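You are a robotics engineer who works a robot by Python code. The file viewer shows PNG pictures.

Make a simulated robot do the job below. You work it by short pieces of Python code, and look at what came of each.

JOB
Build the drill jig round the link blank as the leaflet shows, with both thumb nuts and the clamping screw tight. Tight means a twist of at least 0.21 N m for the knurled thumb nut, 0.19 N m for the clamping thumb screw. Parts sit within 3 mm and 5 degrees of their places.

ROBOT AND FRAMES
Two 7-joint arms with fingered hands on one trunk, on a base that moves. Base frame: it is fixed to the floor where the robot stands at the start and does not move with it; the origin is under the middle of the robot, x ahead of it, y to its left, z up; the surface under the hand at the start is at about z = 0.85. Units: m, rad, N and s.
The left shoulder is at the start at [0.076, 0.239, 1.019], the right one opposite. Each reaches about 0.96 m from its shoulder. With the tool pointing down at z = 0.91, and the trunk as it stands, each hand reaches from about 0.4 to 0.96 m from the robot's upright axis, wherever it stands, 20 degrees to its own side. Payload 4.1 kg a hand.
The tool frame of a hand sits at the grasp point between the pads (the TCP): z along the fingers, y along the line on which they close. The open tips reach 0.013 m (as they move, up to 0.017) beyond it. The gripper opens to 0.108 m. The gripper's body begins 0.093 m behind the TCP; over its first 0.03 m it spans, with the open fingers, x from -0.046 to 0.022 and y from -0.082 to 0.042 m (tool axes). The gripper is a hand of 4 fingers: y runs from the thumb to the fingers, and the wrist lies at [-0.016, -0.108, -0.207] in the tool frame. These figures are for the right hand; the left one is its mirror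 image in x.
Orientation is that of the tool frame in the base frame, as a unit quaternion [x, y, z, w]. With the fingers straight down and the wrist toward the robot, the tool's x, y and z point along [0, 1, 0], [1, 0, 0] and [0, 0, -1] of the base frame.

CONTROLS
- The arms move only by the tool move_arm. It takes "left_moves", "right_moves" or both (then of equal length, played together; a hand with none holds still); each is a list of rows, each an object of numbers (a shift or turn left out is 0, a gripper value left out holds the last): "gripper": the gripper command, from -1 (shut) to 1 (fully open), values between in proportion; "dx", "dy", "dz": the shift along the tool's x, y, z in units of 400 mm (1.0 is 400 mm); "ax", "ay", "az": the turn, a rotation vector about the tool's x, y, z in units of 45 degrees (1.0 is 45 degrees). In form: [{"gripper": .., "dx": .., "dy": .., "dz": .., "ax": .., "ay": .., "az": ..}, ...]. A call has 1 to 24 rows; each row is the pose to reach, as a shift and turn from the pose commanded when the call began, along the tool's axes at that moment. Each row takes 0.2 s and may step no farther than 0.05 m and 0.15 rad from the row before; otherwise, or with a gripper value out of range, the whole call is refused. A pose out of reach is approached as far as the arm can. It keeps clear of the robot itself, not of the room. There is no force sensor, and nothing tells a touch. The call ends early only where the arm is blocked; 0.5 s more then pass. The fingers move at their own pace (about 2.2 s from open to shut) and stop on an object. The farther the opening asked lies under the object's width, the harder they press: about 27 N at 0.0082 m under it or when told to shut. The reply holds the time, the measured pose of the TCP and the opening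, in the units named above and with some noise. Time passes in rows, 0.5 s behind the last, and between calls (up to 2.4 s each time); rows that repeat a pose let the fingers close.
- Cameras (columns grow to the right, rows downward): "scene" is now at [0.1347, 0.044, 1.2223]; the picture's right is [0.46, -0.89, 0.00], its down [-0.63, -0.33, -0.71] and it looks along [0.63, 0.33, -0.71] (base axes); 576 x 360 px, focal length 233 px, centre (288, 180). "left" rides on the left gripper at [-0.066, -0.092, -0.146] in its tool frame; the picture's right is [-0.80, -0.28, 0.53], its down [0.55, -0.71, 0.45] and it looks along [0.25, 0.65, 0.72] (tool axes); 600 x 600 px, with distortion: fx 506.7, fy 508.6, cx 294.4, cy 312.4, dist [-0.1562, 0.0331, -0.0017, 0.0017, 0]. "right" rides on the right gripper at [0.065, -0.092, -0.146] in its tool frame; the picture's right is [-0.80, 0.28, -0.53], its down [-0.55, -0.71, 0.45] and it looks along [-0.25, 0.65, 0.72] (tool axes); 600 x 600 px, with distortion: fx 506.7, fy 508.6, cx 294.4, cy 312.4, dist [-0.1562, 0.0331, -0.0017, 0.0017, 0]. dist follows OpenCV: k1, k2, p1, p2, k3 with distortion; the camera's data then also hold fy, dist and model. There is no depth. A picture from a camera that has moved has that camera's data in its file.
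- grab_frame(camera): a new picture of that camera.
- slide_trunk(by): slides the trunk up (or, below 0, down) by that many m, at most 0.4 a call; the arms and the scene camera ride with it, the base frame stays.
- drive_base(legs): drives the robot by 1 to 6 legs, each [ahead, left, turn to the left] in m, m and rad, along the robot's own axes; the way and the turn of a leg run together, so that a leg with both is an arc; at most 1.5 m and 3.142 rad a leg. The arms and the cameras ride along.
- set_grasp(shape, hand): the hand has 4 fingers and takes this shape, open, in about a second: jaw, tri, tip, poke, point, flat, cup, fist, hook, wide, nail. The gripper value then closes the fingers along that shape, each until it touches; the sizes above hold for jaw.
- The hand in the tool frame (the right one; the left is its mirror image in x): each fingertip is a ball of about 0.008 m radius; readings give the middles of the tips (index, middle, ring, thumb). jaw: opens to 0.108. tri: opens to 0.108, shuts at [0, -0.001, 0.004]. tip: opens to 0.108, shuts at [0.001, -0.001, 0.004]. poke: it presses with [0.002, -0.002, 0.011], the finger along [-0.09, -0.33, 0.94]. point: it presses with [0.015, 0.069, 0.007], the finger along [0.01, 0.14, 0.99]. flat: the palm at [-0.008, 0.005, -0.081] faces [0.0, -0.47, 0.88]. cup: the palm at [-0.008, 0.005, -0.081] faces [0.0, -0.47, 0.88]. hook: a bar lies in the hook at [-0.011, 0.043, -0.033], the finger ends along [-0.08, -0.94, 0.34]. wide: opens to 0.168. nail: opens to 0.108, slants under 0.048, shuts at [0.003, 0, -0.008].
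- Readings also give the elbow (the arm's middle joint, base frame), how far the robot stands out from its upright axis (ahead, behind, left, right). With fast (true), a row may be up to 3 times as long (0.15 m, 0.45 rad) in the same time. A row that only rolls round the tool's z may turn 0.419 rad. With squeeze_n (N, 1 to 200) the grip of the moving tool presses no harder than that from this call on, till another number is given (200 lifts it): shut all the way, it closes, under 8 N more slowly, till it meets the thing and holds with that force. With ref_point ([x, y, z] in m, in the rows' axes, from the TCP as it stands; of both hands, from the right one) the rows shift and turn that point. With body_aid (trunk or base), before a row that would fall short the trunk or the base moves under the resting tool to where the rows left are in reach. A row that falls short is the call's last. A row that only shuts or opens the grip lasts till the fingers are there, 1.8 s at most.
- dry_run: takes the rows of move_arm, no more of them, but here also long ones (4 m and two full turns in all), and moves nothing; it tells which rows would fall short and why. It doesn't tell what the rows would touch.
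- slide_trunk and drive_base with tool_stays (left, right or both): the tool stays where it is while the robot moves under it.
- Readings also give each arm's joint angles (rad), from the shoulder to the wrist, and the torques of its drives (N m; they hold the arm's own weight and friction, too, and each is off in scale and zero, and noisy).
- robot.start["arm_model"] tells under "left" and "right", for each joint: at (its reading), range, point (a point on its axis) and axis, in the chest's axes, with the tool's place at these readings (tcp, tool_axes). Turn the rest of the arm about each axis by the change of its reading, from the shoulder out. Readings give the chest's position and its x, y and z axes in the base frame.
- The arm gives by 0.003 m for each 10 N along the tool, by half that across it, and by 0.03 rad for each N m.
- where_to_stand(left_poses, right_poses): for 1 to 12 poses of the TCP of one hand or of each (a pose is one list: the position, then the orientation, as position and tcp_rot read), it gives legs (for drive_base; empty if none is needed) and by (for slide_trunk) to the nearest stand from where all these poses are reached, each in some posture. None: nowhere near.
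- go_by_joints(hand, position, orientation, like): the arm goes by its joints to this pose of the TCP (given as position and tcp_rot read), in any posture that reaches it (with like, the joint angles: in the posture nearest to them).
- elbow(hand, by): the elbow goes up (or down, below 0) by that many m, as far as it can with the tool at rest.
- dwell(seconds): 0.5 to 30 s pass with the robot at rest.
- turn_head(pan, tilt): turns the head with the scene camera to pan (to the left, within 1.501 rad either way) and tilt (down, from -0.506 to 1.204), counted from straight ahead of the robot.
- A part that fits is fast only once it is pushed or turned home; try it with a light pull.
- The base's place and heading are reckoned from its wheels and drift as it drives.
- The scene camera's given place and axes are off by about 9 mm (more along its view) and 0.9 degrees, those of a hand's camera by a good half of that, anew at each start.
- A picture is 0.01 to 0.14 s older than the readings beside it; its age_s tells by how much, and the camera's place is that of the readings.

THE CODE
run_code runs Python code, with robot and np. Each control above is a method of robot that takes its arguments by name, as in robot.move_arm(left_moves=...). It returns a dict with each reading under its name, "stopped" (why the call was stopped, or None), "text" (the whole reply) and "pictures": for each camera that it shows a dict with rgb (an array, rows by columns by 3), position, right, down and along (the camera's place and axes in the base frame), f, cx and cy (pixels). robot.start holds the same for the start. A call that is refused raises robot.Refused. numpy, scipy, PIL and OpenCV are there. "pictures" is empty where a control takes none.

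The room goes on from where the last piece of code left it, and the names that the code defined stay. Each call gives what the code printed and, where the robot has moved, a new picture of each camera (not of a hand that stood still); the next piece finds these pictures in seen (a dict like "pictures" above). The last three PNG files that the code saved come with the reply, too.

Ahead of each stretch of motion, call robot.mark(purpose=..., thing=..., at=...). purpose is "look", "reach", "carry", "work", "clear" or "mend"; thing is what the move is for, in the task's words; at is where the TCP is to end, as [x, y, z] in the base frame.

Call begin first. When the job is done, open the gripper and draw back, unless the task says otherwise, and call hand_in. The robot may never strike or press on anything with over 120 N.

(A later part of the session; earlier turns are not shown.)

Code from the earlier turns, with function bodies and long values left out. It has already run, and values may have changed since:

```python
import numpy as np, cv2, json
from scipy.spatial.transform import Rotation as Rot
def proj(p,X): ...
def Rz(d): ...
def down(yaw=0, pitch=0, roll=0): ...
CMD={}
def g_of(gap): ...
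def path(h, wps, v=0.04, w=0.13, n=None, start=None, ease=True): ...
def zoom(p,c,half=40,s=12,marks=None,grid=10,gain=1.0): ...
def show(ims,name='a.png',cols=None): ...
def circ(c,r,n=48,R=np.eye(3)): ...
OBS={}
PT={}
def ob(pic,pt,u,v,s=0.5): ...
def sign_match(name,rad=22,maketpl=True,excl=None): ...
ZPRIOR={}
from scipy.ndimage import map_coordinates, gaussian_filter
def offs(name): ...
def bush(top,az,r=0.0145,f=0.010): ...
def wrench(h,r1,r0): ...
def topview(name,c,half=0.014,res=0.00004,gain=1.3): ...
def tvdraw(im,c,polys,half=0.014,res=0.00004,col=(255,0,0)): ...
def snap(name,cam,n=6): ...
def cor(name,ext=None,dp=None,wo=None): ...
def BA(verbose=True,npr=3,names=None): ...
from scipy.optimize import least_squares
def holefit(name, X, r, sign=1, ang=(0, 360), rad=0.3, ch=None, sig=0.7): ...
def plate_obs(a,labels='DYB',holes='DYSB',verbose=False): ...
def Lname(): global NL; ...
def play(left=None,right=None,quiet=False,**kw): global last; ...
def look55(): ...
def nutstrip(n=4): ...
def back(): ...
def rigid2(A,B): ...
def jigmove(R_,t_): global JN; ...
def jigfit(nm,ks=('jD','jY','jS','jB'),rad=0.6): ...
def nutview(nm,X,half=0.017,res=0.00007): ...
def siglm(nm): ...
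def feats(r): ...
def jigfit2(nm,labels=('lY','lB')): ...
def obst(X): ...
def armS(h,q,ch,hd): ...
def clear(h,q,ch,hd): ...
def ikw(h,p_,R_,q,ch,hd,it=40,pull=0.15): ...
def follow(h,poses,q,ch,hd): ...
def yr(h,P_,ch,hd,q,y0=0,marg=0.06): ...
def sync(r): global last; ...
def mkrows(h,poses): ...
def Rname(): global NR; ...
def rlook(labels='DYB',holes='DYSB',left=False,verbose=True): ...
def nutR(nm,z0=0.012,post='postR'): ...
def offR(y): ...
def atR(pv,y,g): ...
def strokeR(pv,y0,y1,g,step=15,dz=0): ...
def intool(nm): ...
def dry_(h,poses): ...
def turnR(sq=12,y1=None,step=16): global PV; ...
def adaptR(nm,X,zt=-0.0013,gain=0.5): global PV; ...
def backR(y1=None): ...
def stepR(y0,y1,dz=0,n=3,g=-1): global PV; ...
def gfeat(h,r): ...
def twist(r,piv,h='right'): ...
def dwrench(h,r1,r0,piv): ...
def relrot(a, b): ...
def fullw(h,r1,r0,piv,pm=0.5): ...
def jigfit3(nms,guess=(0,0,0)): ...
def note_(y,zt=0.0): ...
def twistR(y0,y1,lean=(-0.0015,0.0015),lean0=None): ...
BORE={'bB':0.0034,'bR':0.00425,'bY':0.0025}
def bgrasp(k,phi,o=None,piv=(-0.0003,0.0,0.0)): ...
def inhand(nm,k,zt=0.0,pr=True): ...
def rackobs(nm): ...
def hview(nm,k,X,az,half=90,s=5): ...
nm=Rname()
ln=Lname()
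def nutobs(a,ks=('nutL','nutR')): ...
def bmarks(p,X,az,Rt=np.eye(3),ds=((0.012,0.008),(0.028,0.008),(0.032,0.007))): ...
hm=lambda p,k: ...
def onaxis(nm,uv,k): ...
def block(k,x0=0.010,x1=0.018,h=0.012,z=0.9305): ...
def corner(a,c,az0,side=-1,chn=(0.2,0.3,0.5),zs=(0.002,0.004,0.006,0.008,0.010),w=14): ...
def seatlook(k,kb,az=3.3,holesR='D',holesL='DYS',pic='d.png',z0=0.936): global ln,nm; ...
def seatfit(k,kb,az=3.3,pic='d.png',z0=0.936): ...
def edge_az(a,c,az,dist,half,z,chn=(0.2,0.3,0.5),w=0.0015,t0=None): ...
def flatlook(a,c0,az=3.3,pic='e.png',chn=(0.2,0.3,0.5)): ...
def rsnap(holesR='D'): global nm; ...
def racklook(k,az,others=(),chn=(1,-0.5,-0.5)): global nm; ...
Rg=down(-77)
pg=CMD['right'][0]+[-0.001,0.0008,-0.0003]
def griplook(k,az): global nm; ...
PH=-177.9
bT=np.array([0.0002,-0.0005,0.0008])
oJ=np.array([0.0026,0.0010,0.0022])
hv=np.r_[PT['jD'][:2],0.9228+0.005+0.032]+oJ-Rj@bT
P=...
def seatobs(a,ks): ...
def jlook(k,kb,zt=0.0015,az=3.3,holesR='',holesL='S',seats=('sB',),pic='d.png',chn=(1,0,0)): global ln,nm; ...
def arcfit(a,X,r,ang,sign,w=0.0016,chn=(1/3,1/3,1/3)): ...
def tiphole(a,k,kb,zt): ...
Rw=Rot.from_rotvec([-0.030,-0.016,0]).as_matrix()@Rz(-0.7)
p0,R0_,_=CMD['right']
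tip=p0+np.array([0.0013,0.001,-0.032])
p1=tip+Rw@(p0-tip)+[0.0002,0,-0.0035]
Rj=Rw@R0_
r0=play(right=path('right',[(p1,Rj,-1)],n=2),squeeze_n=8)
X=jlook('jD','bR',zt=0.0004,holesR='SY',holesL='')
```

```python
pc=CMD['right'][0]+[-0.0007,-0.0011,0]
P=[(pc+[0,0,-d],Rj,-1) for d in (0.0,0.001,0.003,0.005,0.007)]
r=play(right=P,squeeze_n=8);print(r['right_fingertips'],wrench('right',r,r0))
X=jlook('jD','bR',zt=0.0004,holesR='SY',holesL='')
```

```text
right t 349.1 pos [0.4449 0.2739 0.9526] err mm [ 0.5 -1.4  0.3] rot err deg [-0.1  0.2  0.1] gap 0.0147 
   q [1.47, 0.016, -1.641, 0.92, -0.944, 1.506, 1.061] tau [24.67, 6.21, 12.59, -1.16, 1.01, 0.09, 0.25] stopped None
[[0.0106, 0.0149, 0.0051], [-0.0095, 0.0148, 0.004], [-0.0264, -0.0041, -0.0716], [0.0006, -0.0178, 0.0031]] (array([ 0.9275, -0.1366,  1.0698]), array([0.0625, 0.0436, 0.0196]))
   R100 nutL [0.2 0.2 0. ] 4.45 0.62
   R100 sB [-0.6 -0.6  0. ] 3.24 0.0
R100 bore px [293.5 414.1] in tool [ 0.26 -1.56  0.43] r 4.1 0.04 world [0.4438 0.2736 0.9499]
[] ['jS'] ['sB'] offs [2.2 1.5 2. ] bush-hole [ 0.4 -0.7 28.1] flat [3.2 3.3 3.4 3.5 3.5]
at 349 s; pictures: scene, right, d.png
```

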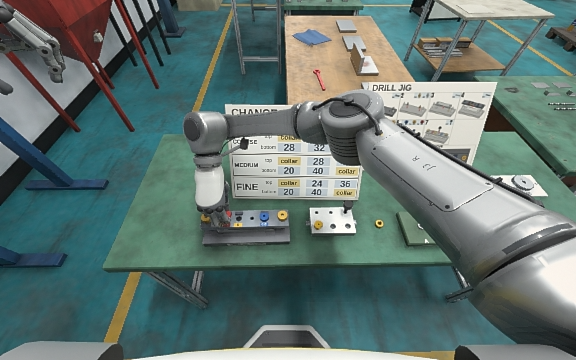

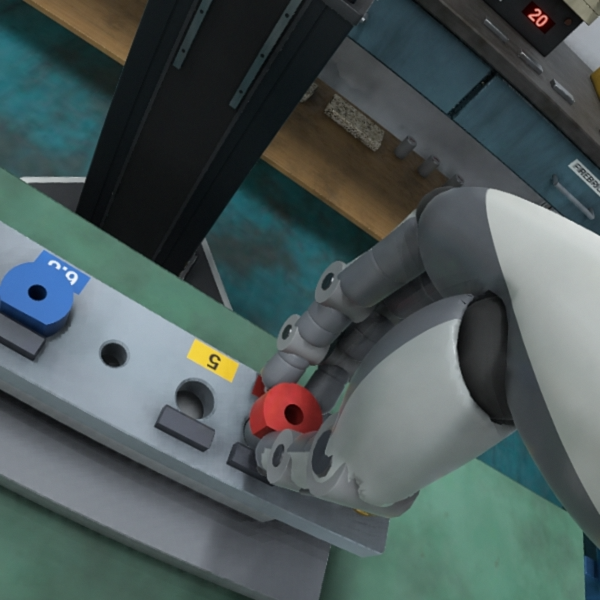

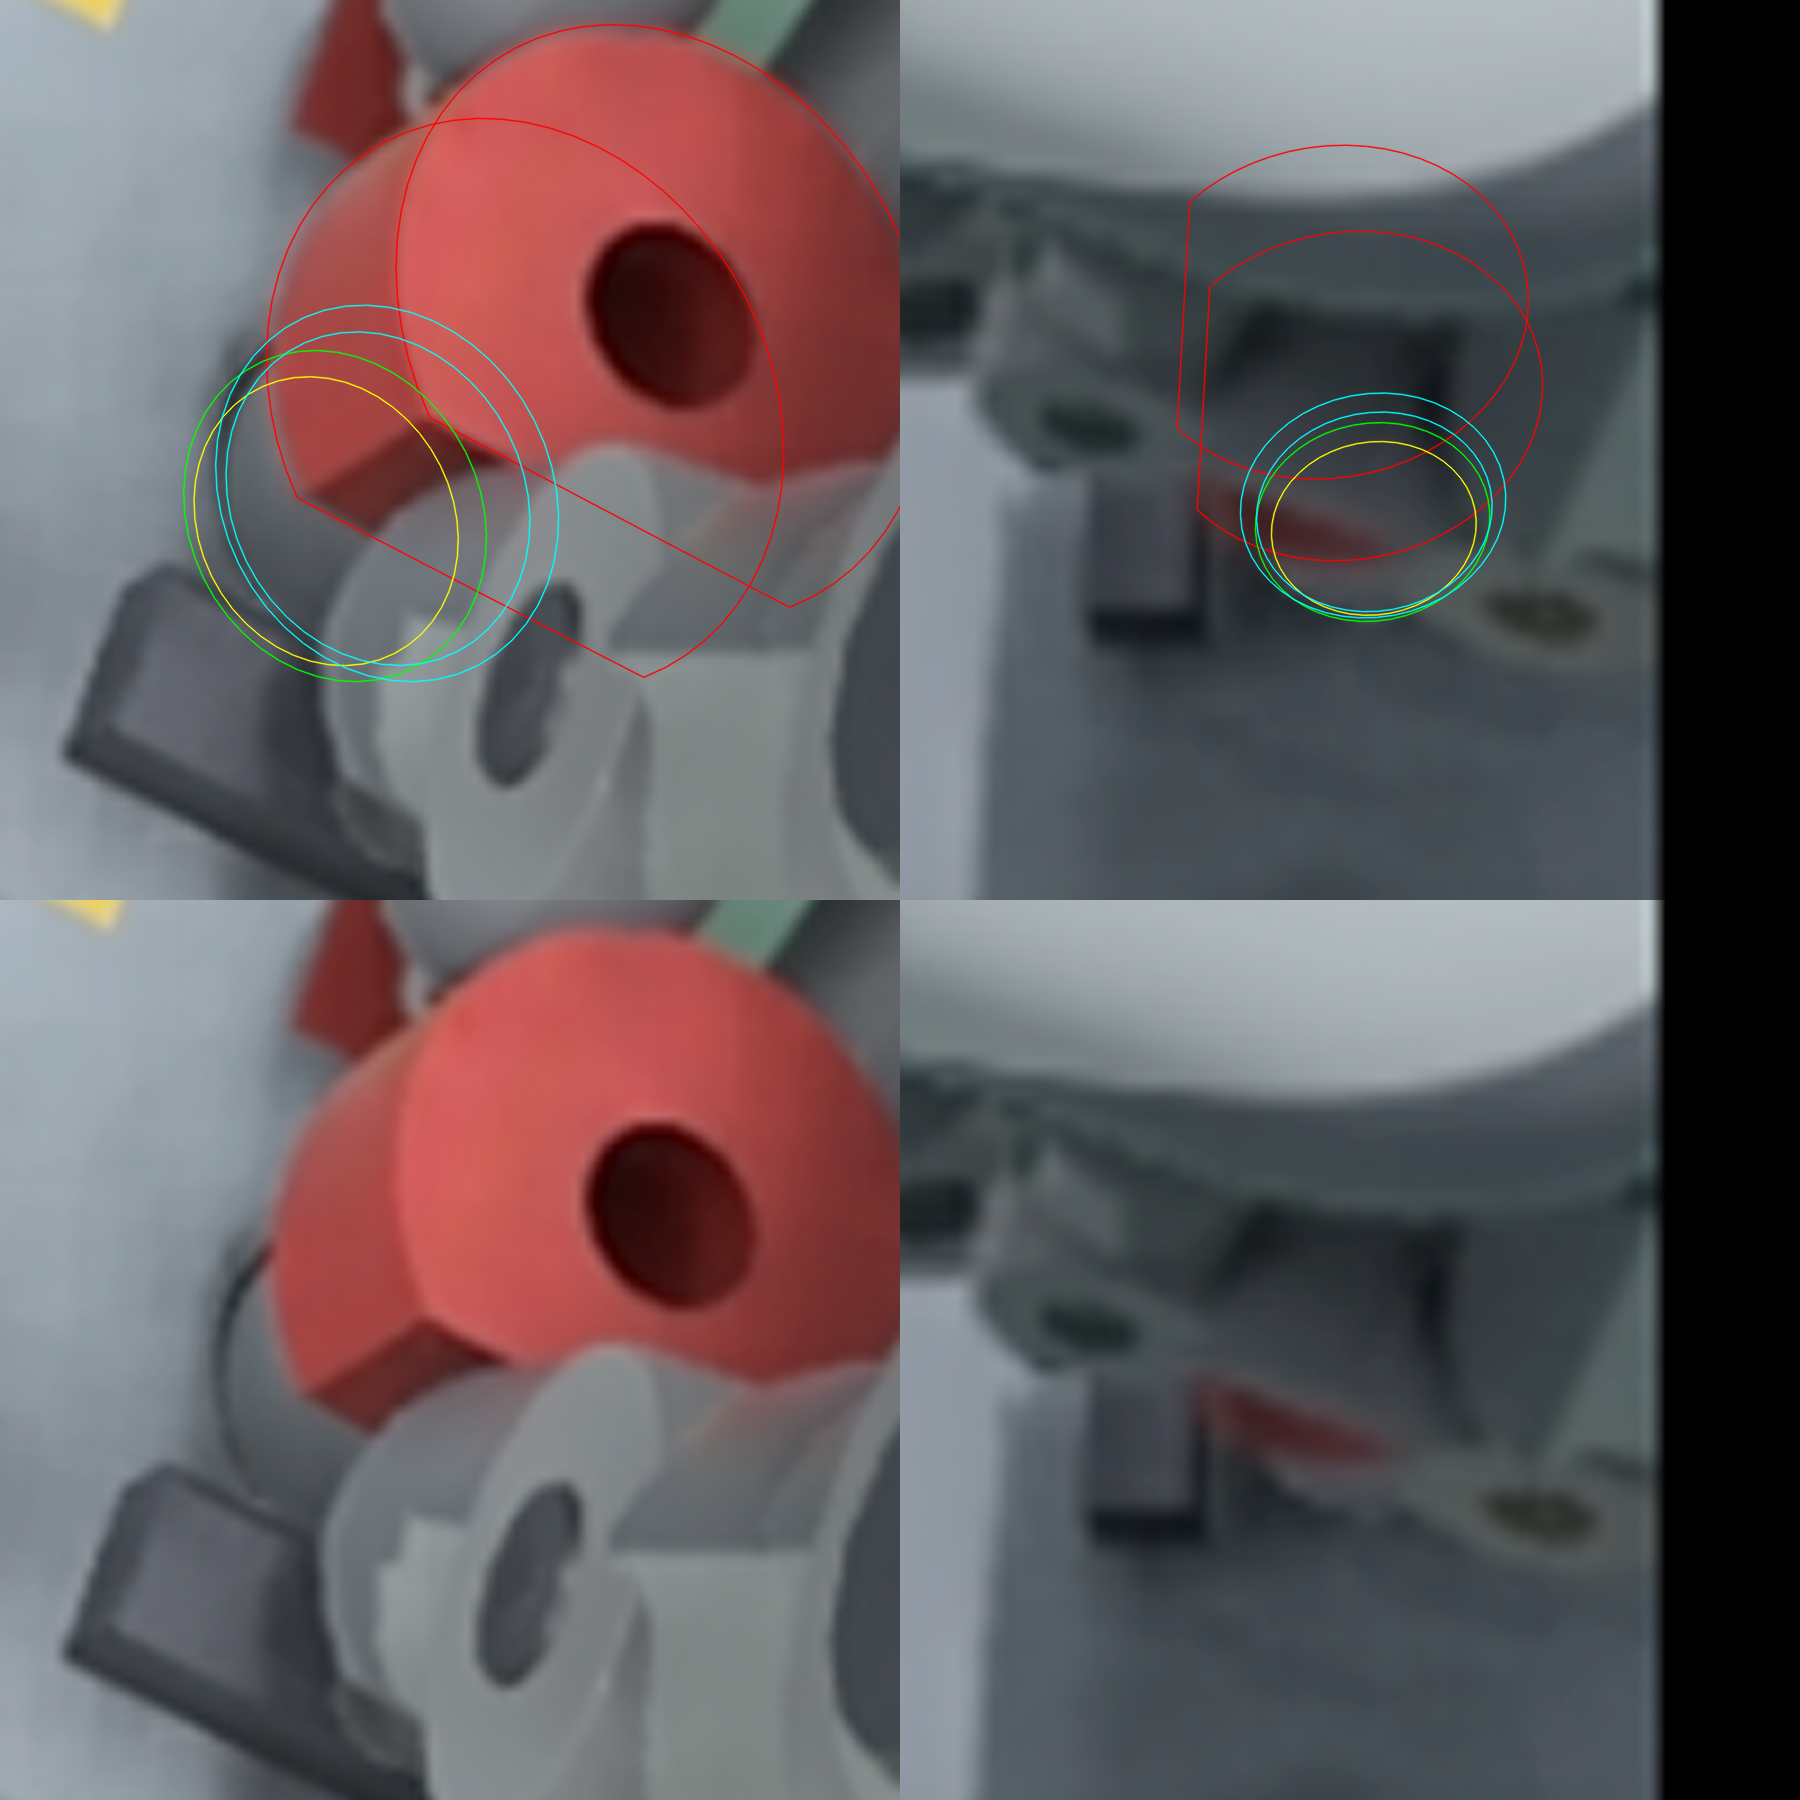

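```python
pc=CMD['right'][0]+[-0.0002,0.0005,0]
P=[(pc+[0,0,-d],Rj,-1) for d in (0.002,0.004,0.006,0.0078)]
r=play(right=P,squeeze_n=8);print(r['right_fingertips'],wrench('right',r,r0))
X=jlook('jD','bR',zt=0.0004,holesR='SY',holesL='')
```

```text
right t 350.4 pos [0.4443 0.2752 0.9444] err mm [ 0.1 -0.6 -0.1] rot err deg [-0.1  0.2  0.1] gap 0.0131 
   q [1.459, 0.003, -1.648, 0.899, -0.948, 1.504, 1.049] tau [24.3, 6.82, 11.72, -1.86, 0.73, 0.02, 0.23] stopped None
[[0.009, 0.013, 0.0035], [-0.0085, 0.0149, 0.0043], [-0.0264, -0.0041, -0.0716], [0.0004, -0.0124, 0.0021]] (array([-1.0521, -0.2729,  3.0073]), array([ 0.1799, -0.3012, -0.0112]))
   R101 nutL [ 0.1 -1.2  0. ] 4.53 0.37
   R101 sB [0.4 0.3 0. ] 3.23 0.01
R101 bore px [291.3 413.8] in tool [ 1.17 -1.94  0.45] r 3.87 0.04 world [0.444  0.2737 0.9423]
[] ['jS', 'jY'] ['sB'] offs [2.2 1.  1.8] bush-hole [ 0.6 -0.6 20.5] flat [5.4 6.8 7.8 8.3 8.6]
at 350 s; pictures: scene, right, d.png
```

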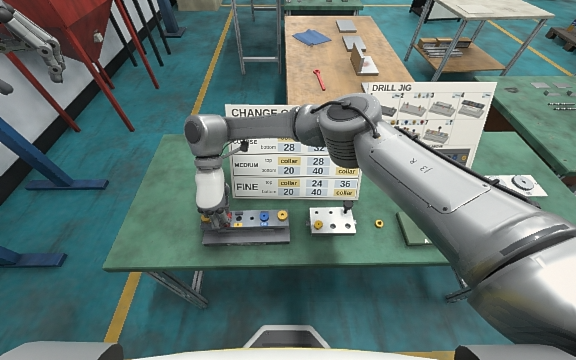

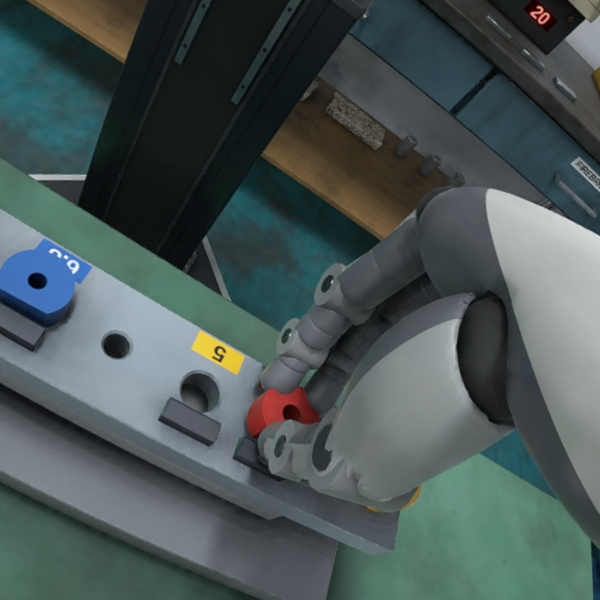

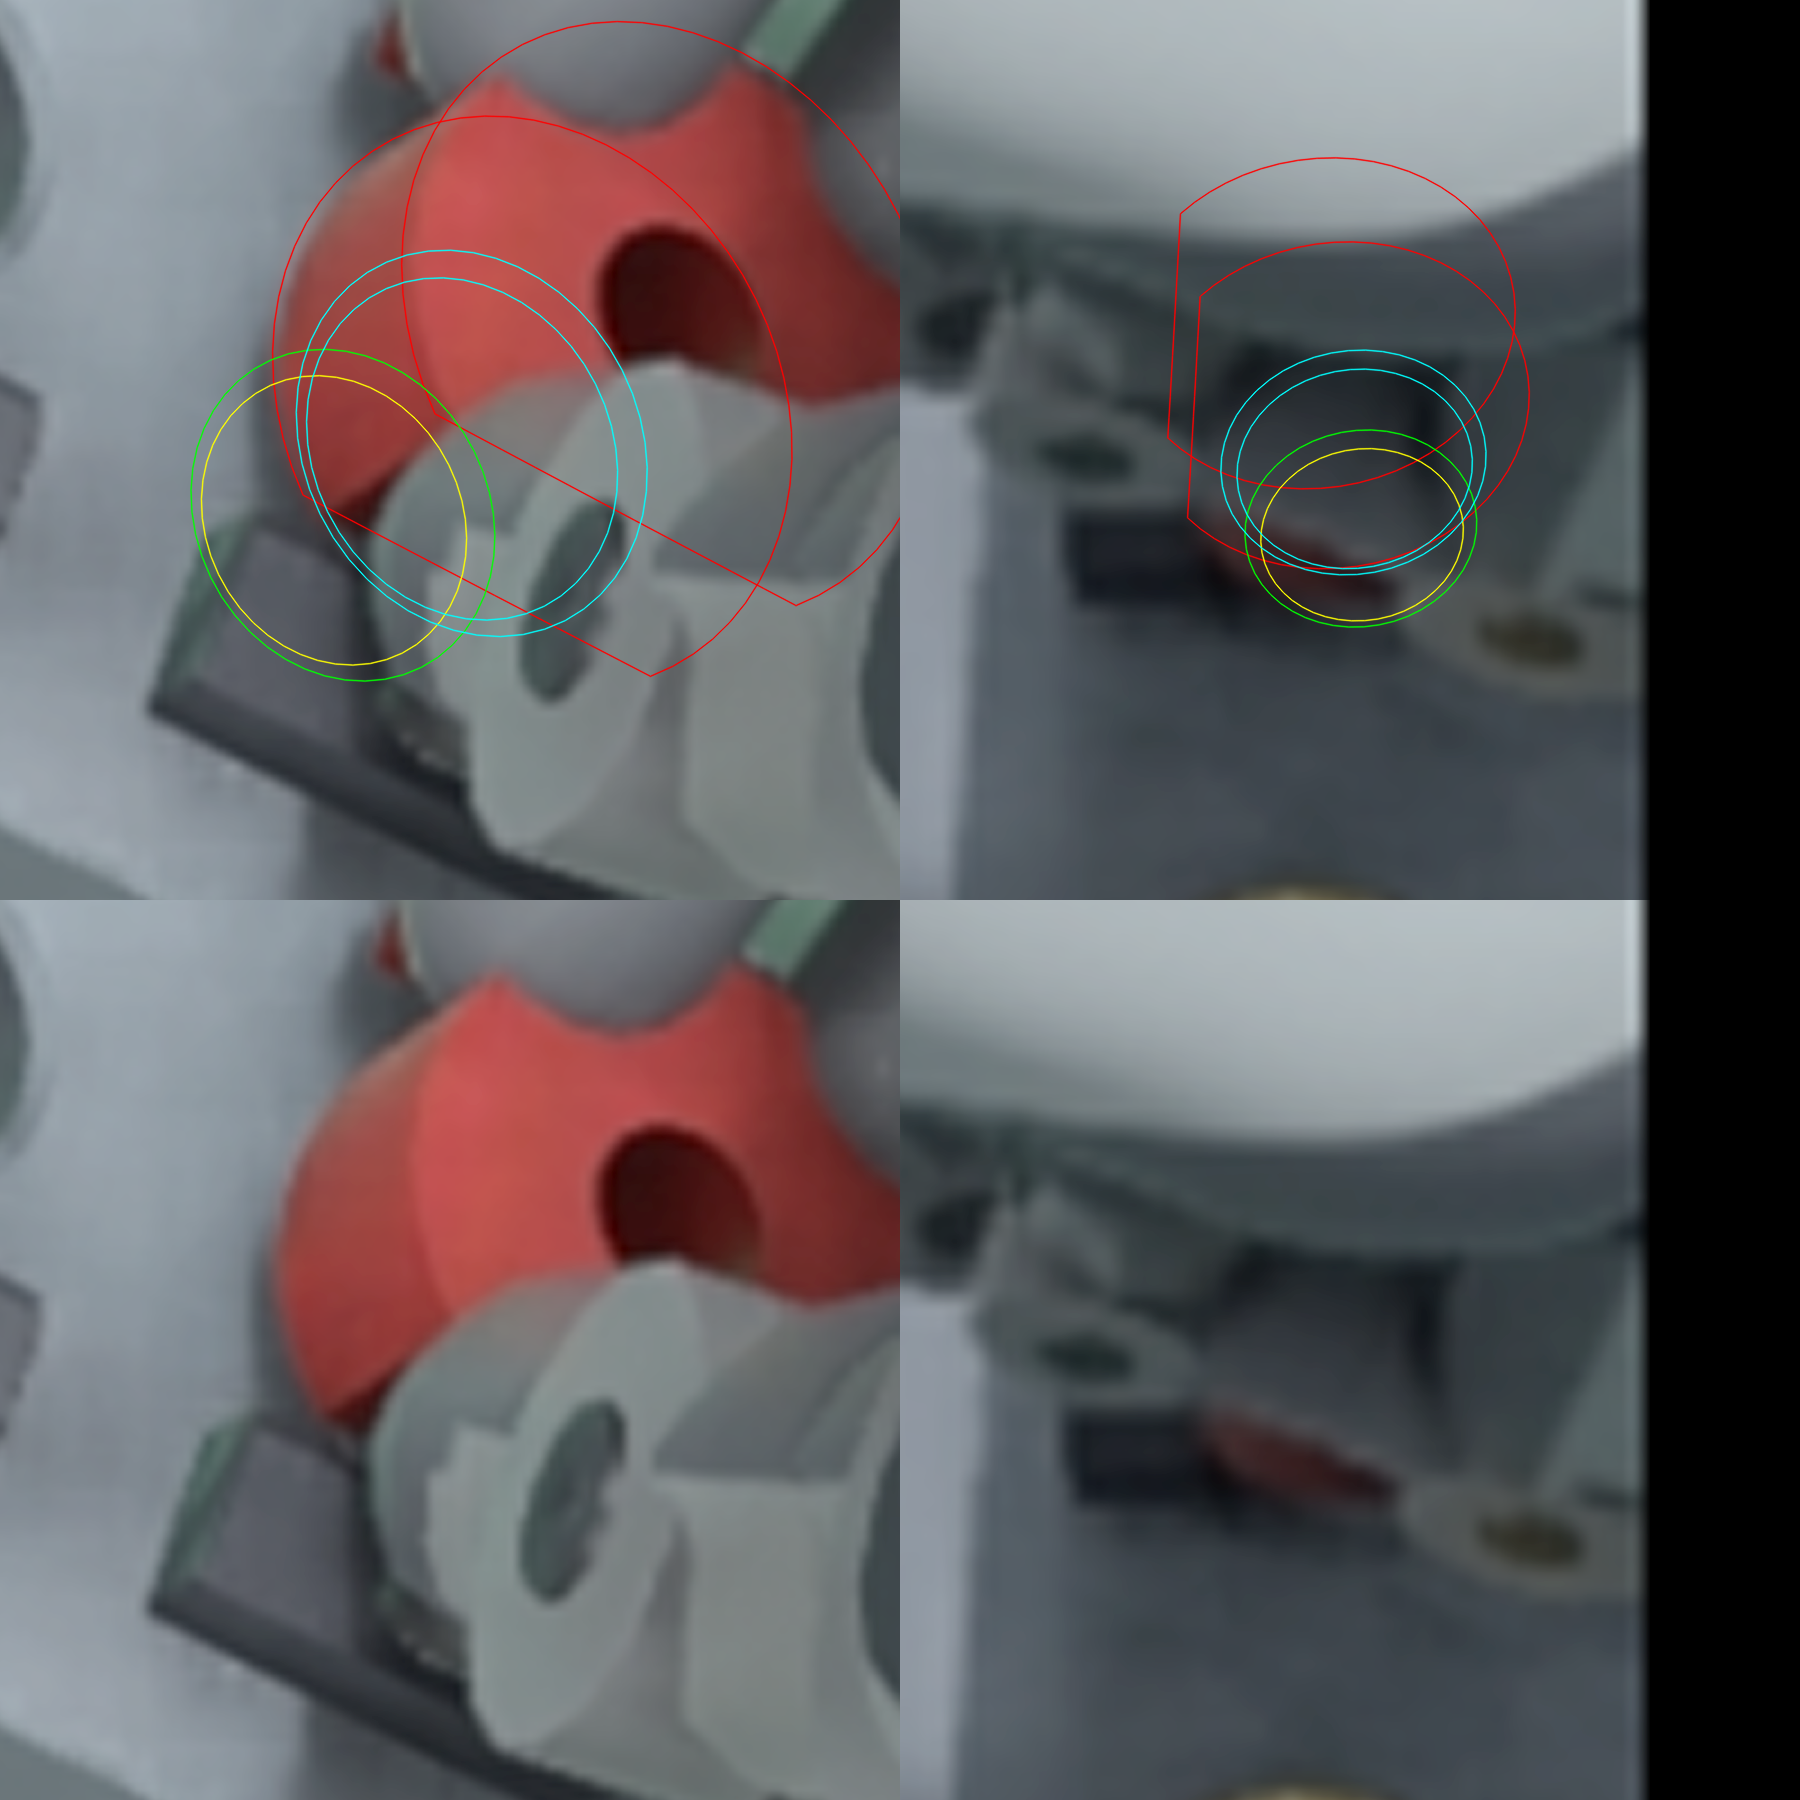

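```python
p0,R0_,_=CMD['right'];cen=p0+[0.0013,-0.0003,0]
def turnabout(d): Rw=Rz(d);return (cen+Rw@(p0-cen),Rw@R0_,-1)
r=play(right=[turnabout(-2),turnabout(-4),turnabout(-6)],squeeze_n=8);print(r['right_fingertips'],wrench('right',r,r0))
X=jlook('jD','bR',zt=0.0004,holesR='SY',holesL='')
for a in ('R101',nm):
    X,uv=inhand(a,'bR',0.0004,False);c=onaxis(a,uv,'jD');print(a,np.round(c,4),corner(a,c,5,chn=(1,0,0),w=9,zs=(0.007,0.008,0.009,0.010,0.011)))
ims=[]
for a in ('R100','R101',nm):
    X,uv=inhand(a,'bR',0.0004,False);ims.append(tvdraw(topview(a,X,0.02,0.00007,1.5),X,[bush(X,3.3,0.013,0.0095),circ(X,0.00425)],0.02,0.00007))
show(ims,'e.png')
```

```text
right t 351.5 pos [0.4444 0.2755 0.9443] err mm [ 0.1 -0.4 -0.2] rot err deg [-0.2  0.3  0.1] gap 0.0122 
   q [1.447, 0.03, -1.637, 0.93, -0.937, 1.454, 1.138] tau [24.49, 7.33, 12.91, -1.2, 0.87, -0.3, 0.14] stopped None
[[0.01, 0.012, 0.0039], [-0.0101, 0.0148, 0.0038], [-0.0264, -0.0041, -0.0716], [0.0004, -0.0124, 0.0021]] (array([1.2424, 1.4621, 1.0379]), array([-0.5699,  0.386 ,  0.2713]))
   R102 nutL [-1.  -1.7  0. ] 4.88 0.22
   R102 sB [1.6 1.1 0. ] 3.21 0.0
R102 bore px [289.7 415.1] in tool [ 1.59 -2.75  0.48] r 3.87 0.08 world [0.4447 0.2734 0.9418]
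[] ['jS', 'jY'] ['sB'] offs [2.2 0.7 2.3] bush-hole [ 1.3 -0.9 20. ] flat [0.9 2.  3.1 3.2 3.2]
R101 [0.4433 0.2742 0.9411] [8.1 8.3 8.3 8.5 8.3]
R102 [0.4435 0.2744 0.9396] [3.2 3.2 3.1 3.1 3.1]
at 351 s; pictures: scene, right, d.png, e.png
```

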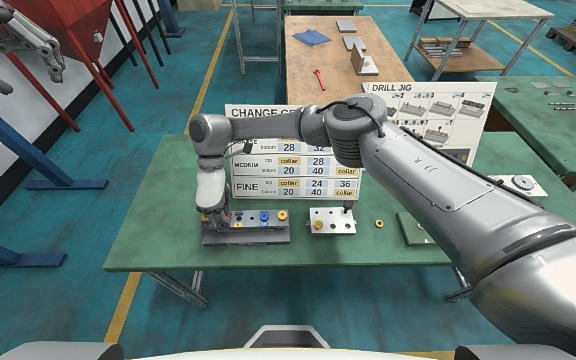

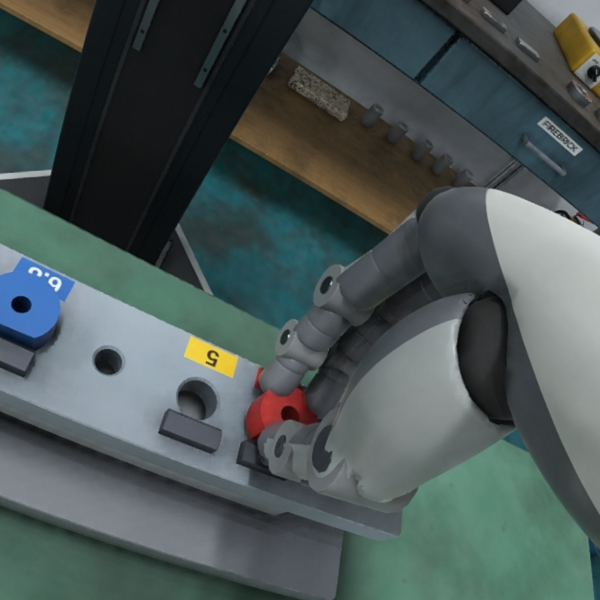

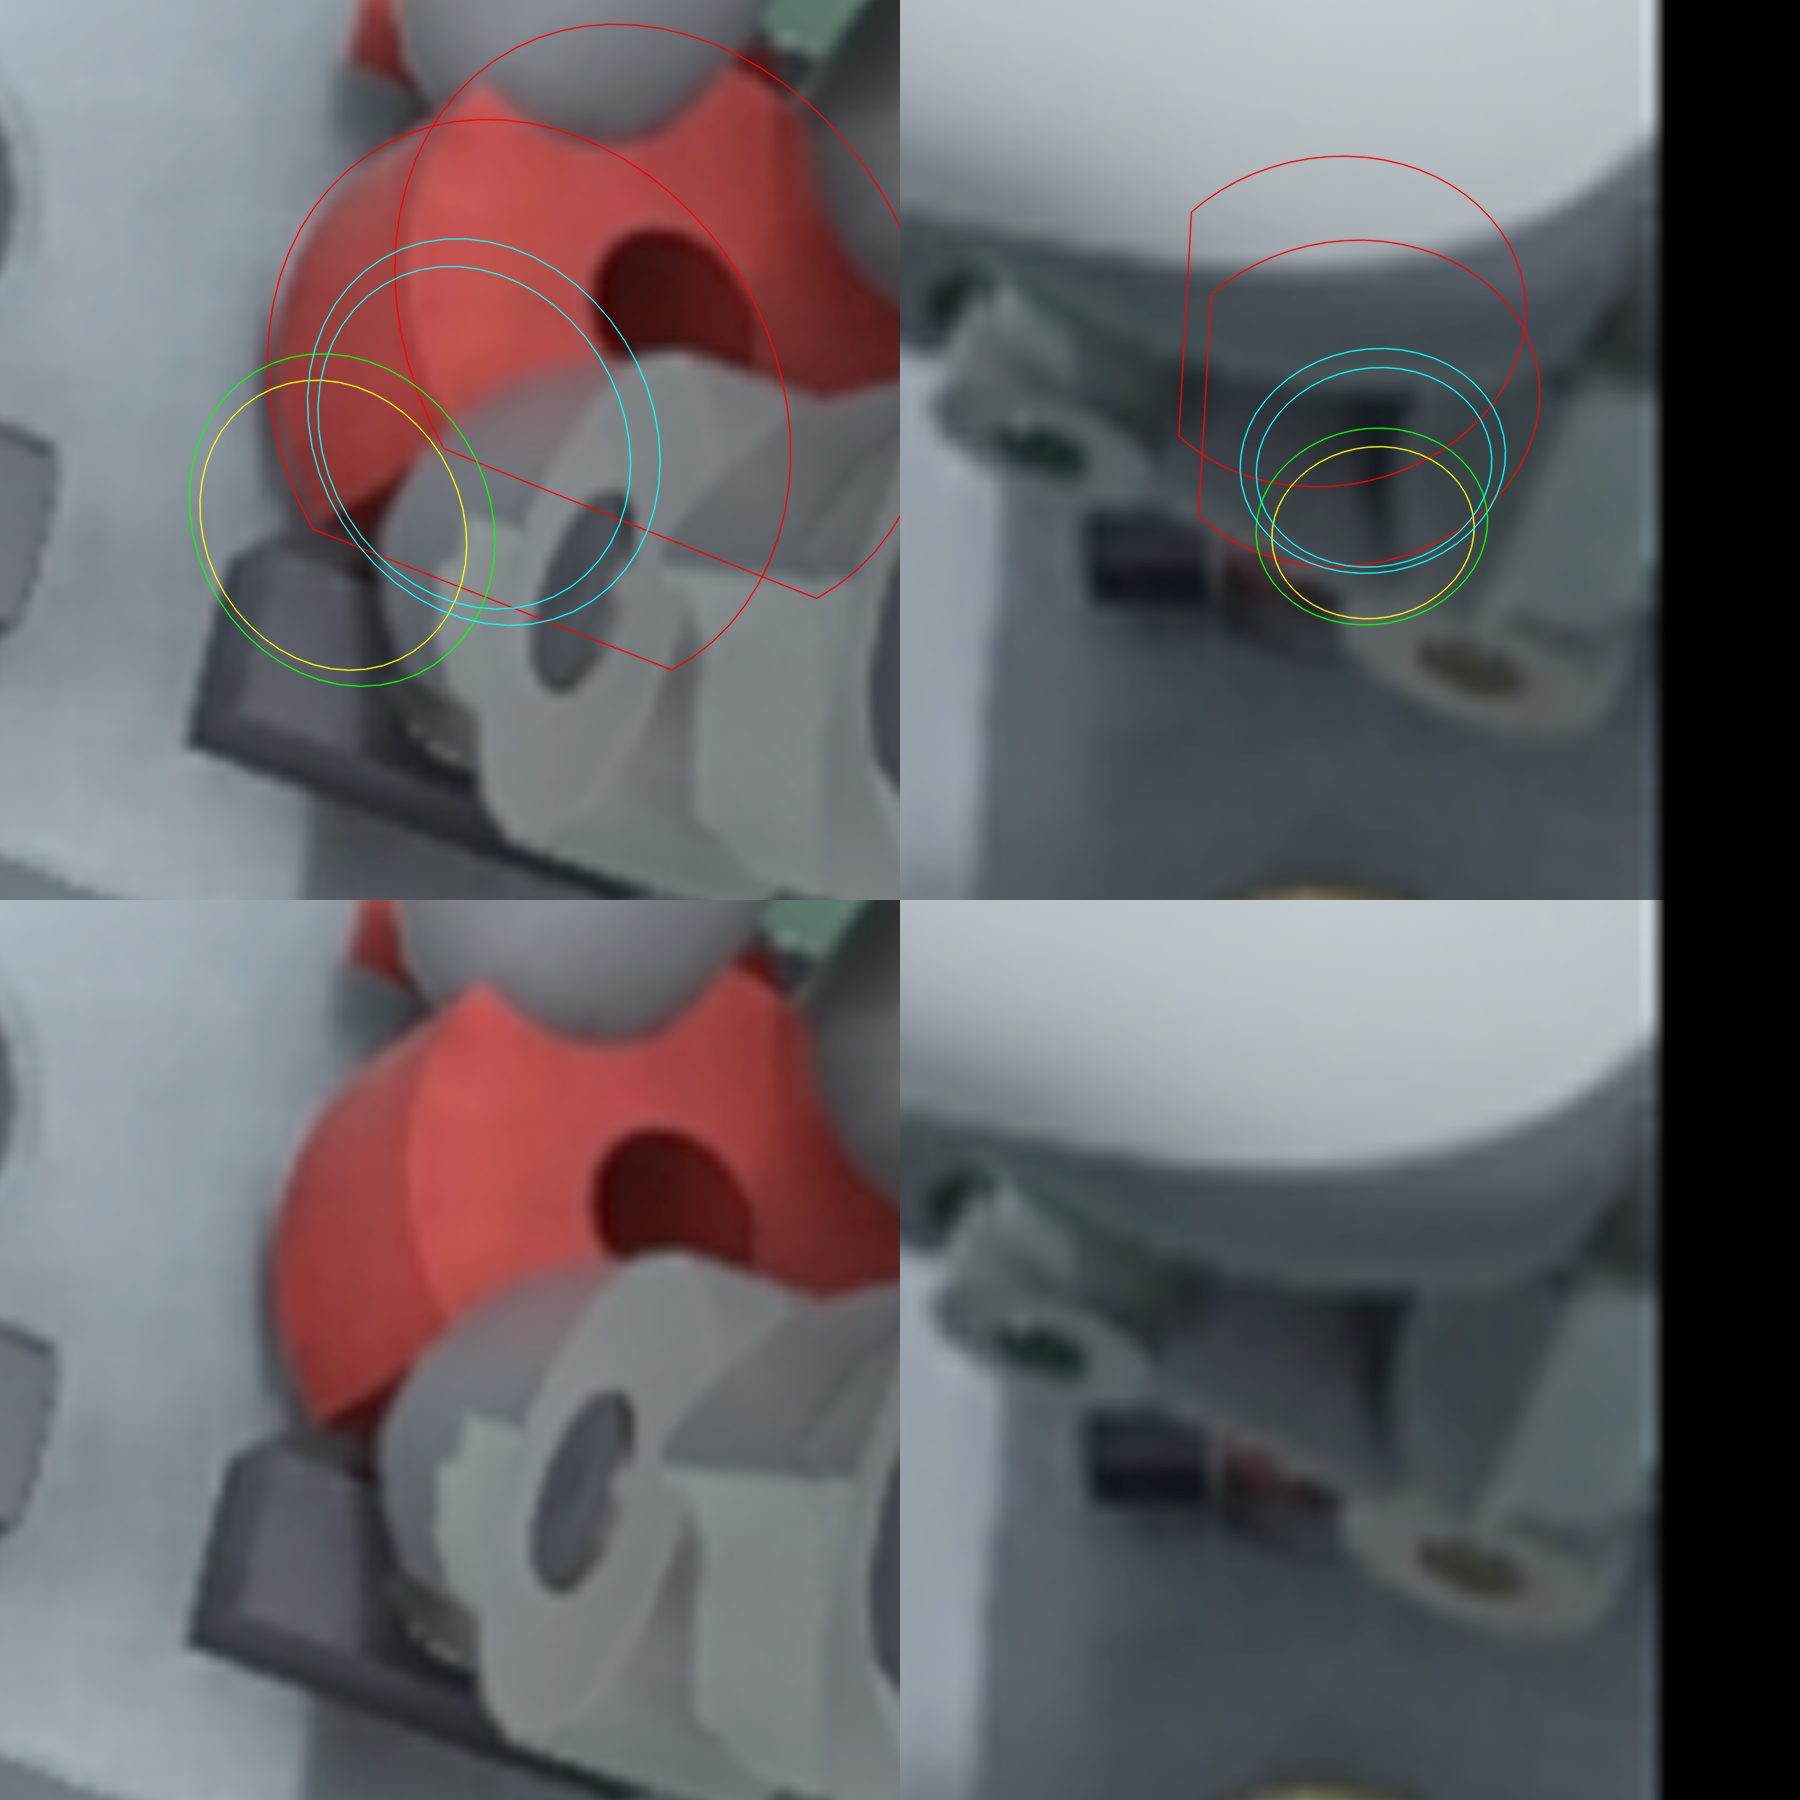

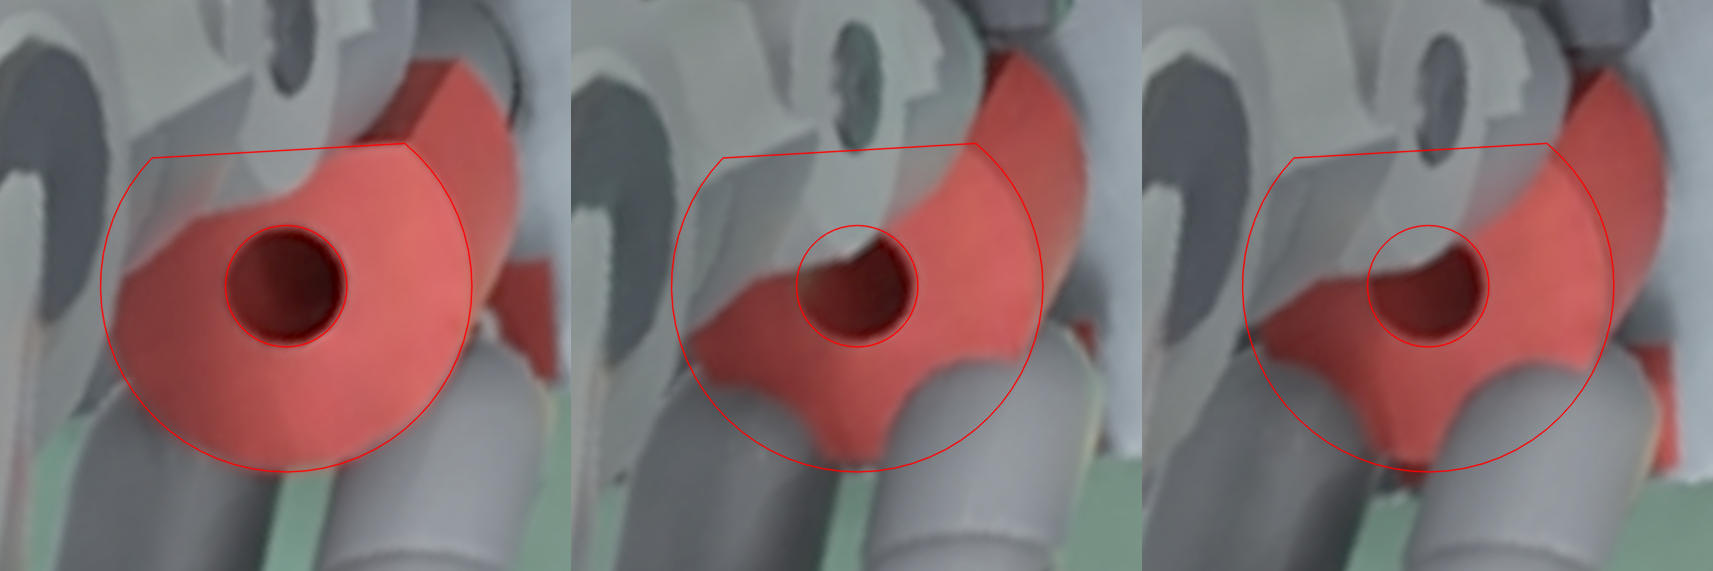

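```python
pa,Ra,_=turnabout(-8)
r=play(right=[(pa,Ra,-1),(pa,Ra,-1),(pa,Ra,g_of(0.034))],squeeze_n=10);print(r['right_fingertips'])
def seatlook(k,kb,az=3.3,holesR='SY',holesL='',seats=('sB',),pic='d.png',z0=0.936,chn=(1,0,0)):
    global nm,ln
    robot.grab_frame(camera='right');nm=Rname();snap(nm,'right');ln=Lname();snap(ln,'left')
    sign_match(ln,maketpl=False)
    for kk in ['sgA0','sgB1','sgB2','sgB3','sgH1','sgbot1']: OBS.pop((ln,kk),None)
    g1=plate_obs(ln,'',holesL);g2=plate_obs(nm,'',holesR);g3=nutobs(nm)+seatobs(nm,seats);BA(verbose=False)
    c=seatfit(k,kb,az,pic,z0);print('flat edge',edge_az(nm,c,4,0.0095,0.007,c[2],t0=(-0.0075,0.005),chn=chn),corner(nm,c,az,chn=chn,w=9,zs=(0.001,0.002,0.003,0.004,0.005)));return c
c=seatlook('jD','bR')
```

```text
right t 353.5 pos [0.4447 0.2757 0.9443] err mm [ 0.4 -0.3 -0.2] rot err deg [-0.2 -0.1  0.1] gap 0.0333 
   q [1.445, 0.042, -1.635, 0.949, -0.939, 1.429, 1.173] tau [24.53, 6.31, 12.77, -0.96, 0.97, -0.09, 0.25] stopped None
[[0.0092, 0.0251, 0.0052], [-0.0097, 0.0247, 0.004], [-0.0265, -0.0084, -0.06], [-0.0022, -0.0266, 0.0029]]
   R103 nutL [-2.3 -1.1  0. ] 4.55 0.46
top [0.4438 0.2748 0.9352] off [ 0.4  0.4 13.4] r 4.06 tcp [0.4427 0.2754 0.9426] flat [-1.3 -1.1 -1.1 -1.3  3.9]
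flat edge (np.float64(-1.5), np.float64(9.6), 0.018) [-1.2 -1.2 -1.2 -1.1 -1.1]
at 354 s; pictures: scene, right, d.png
```

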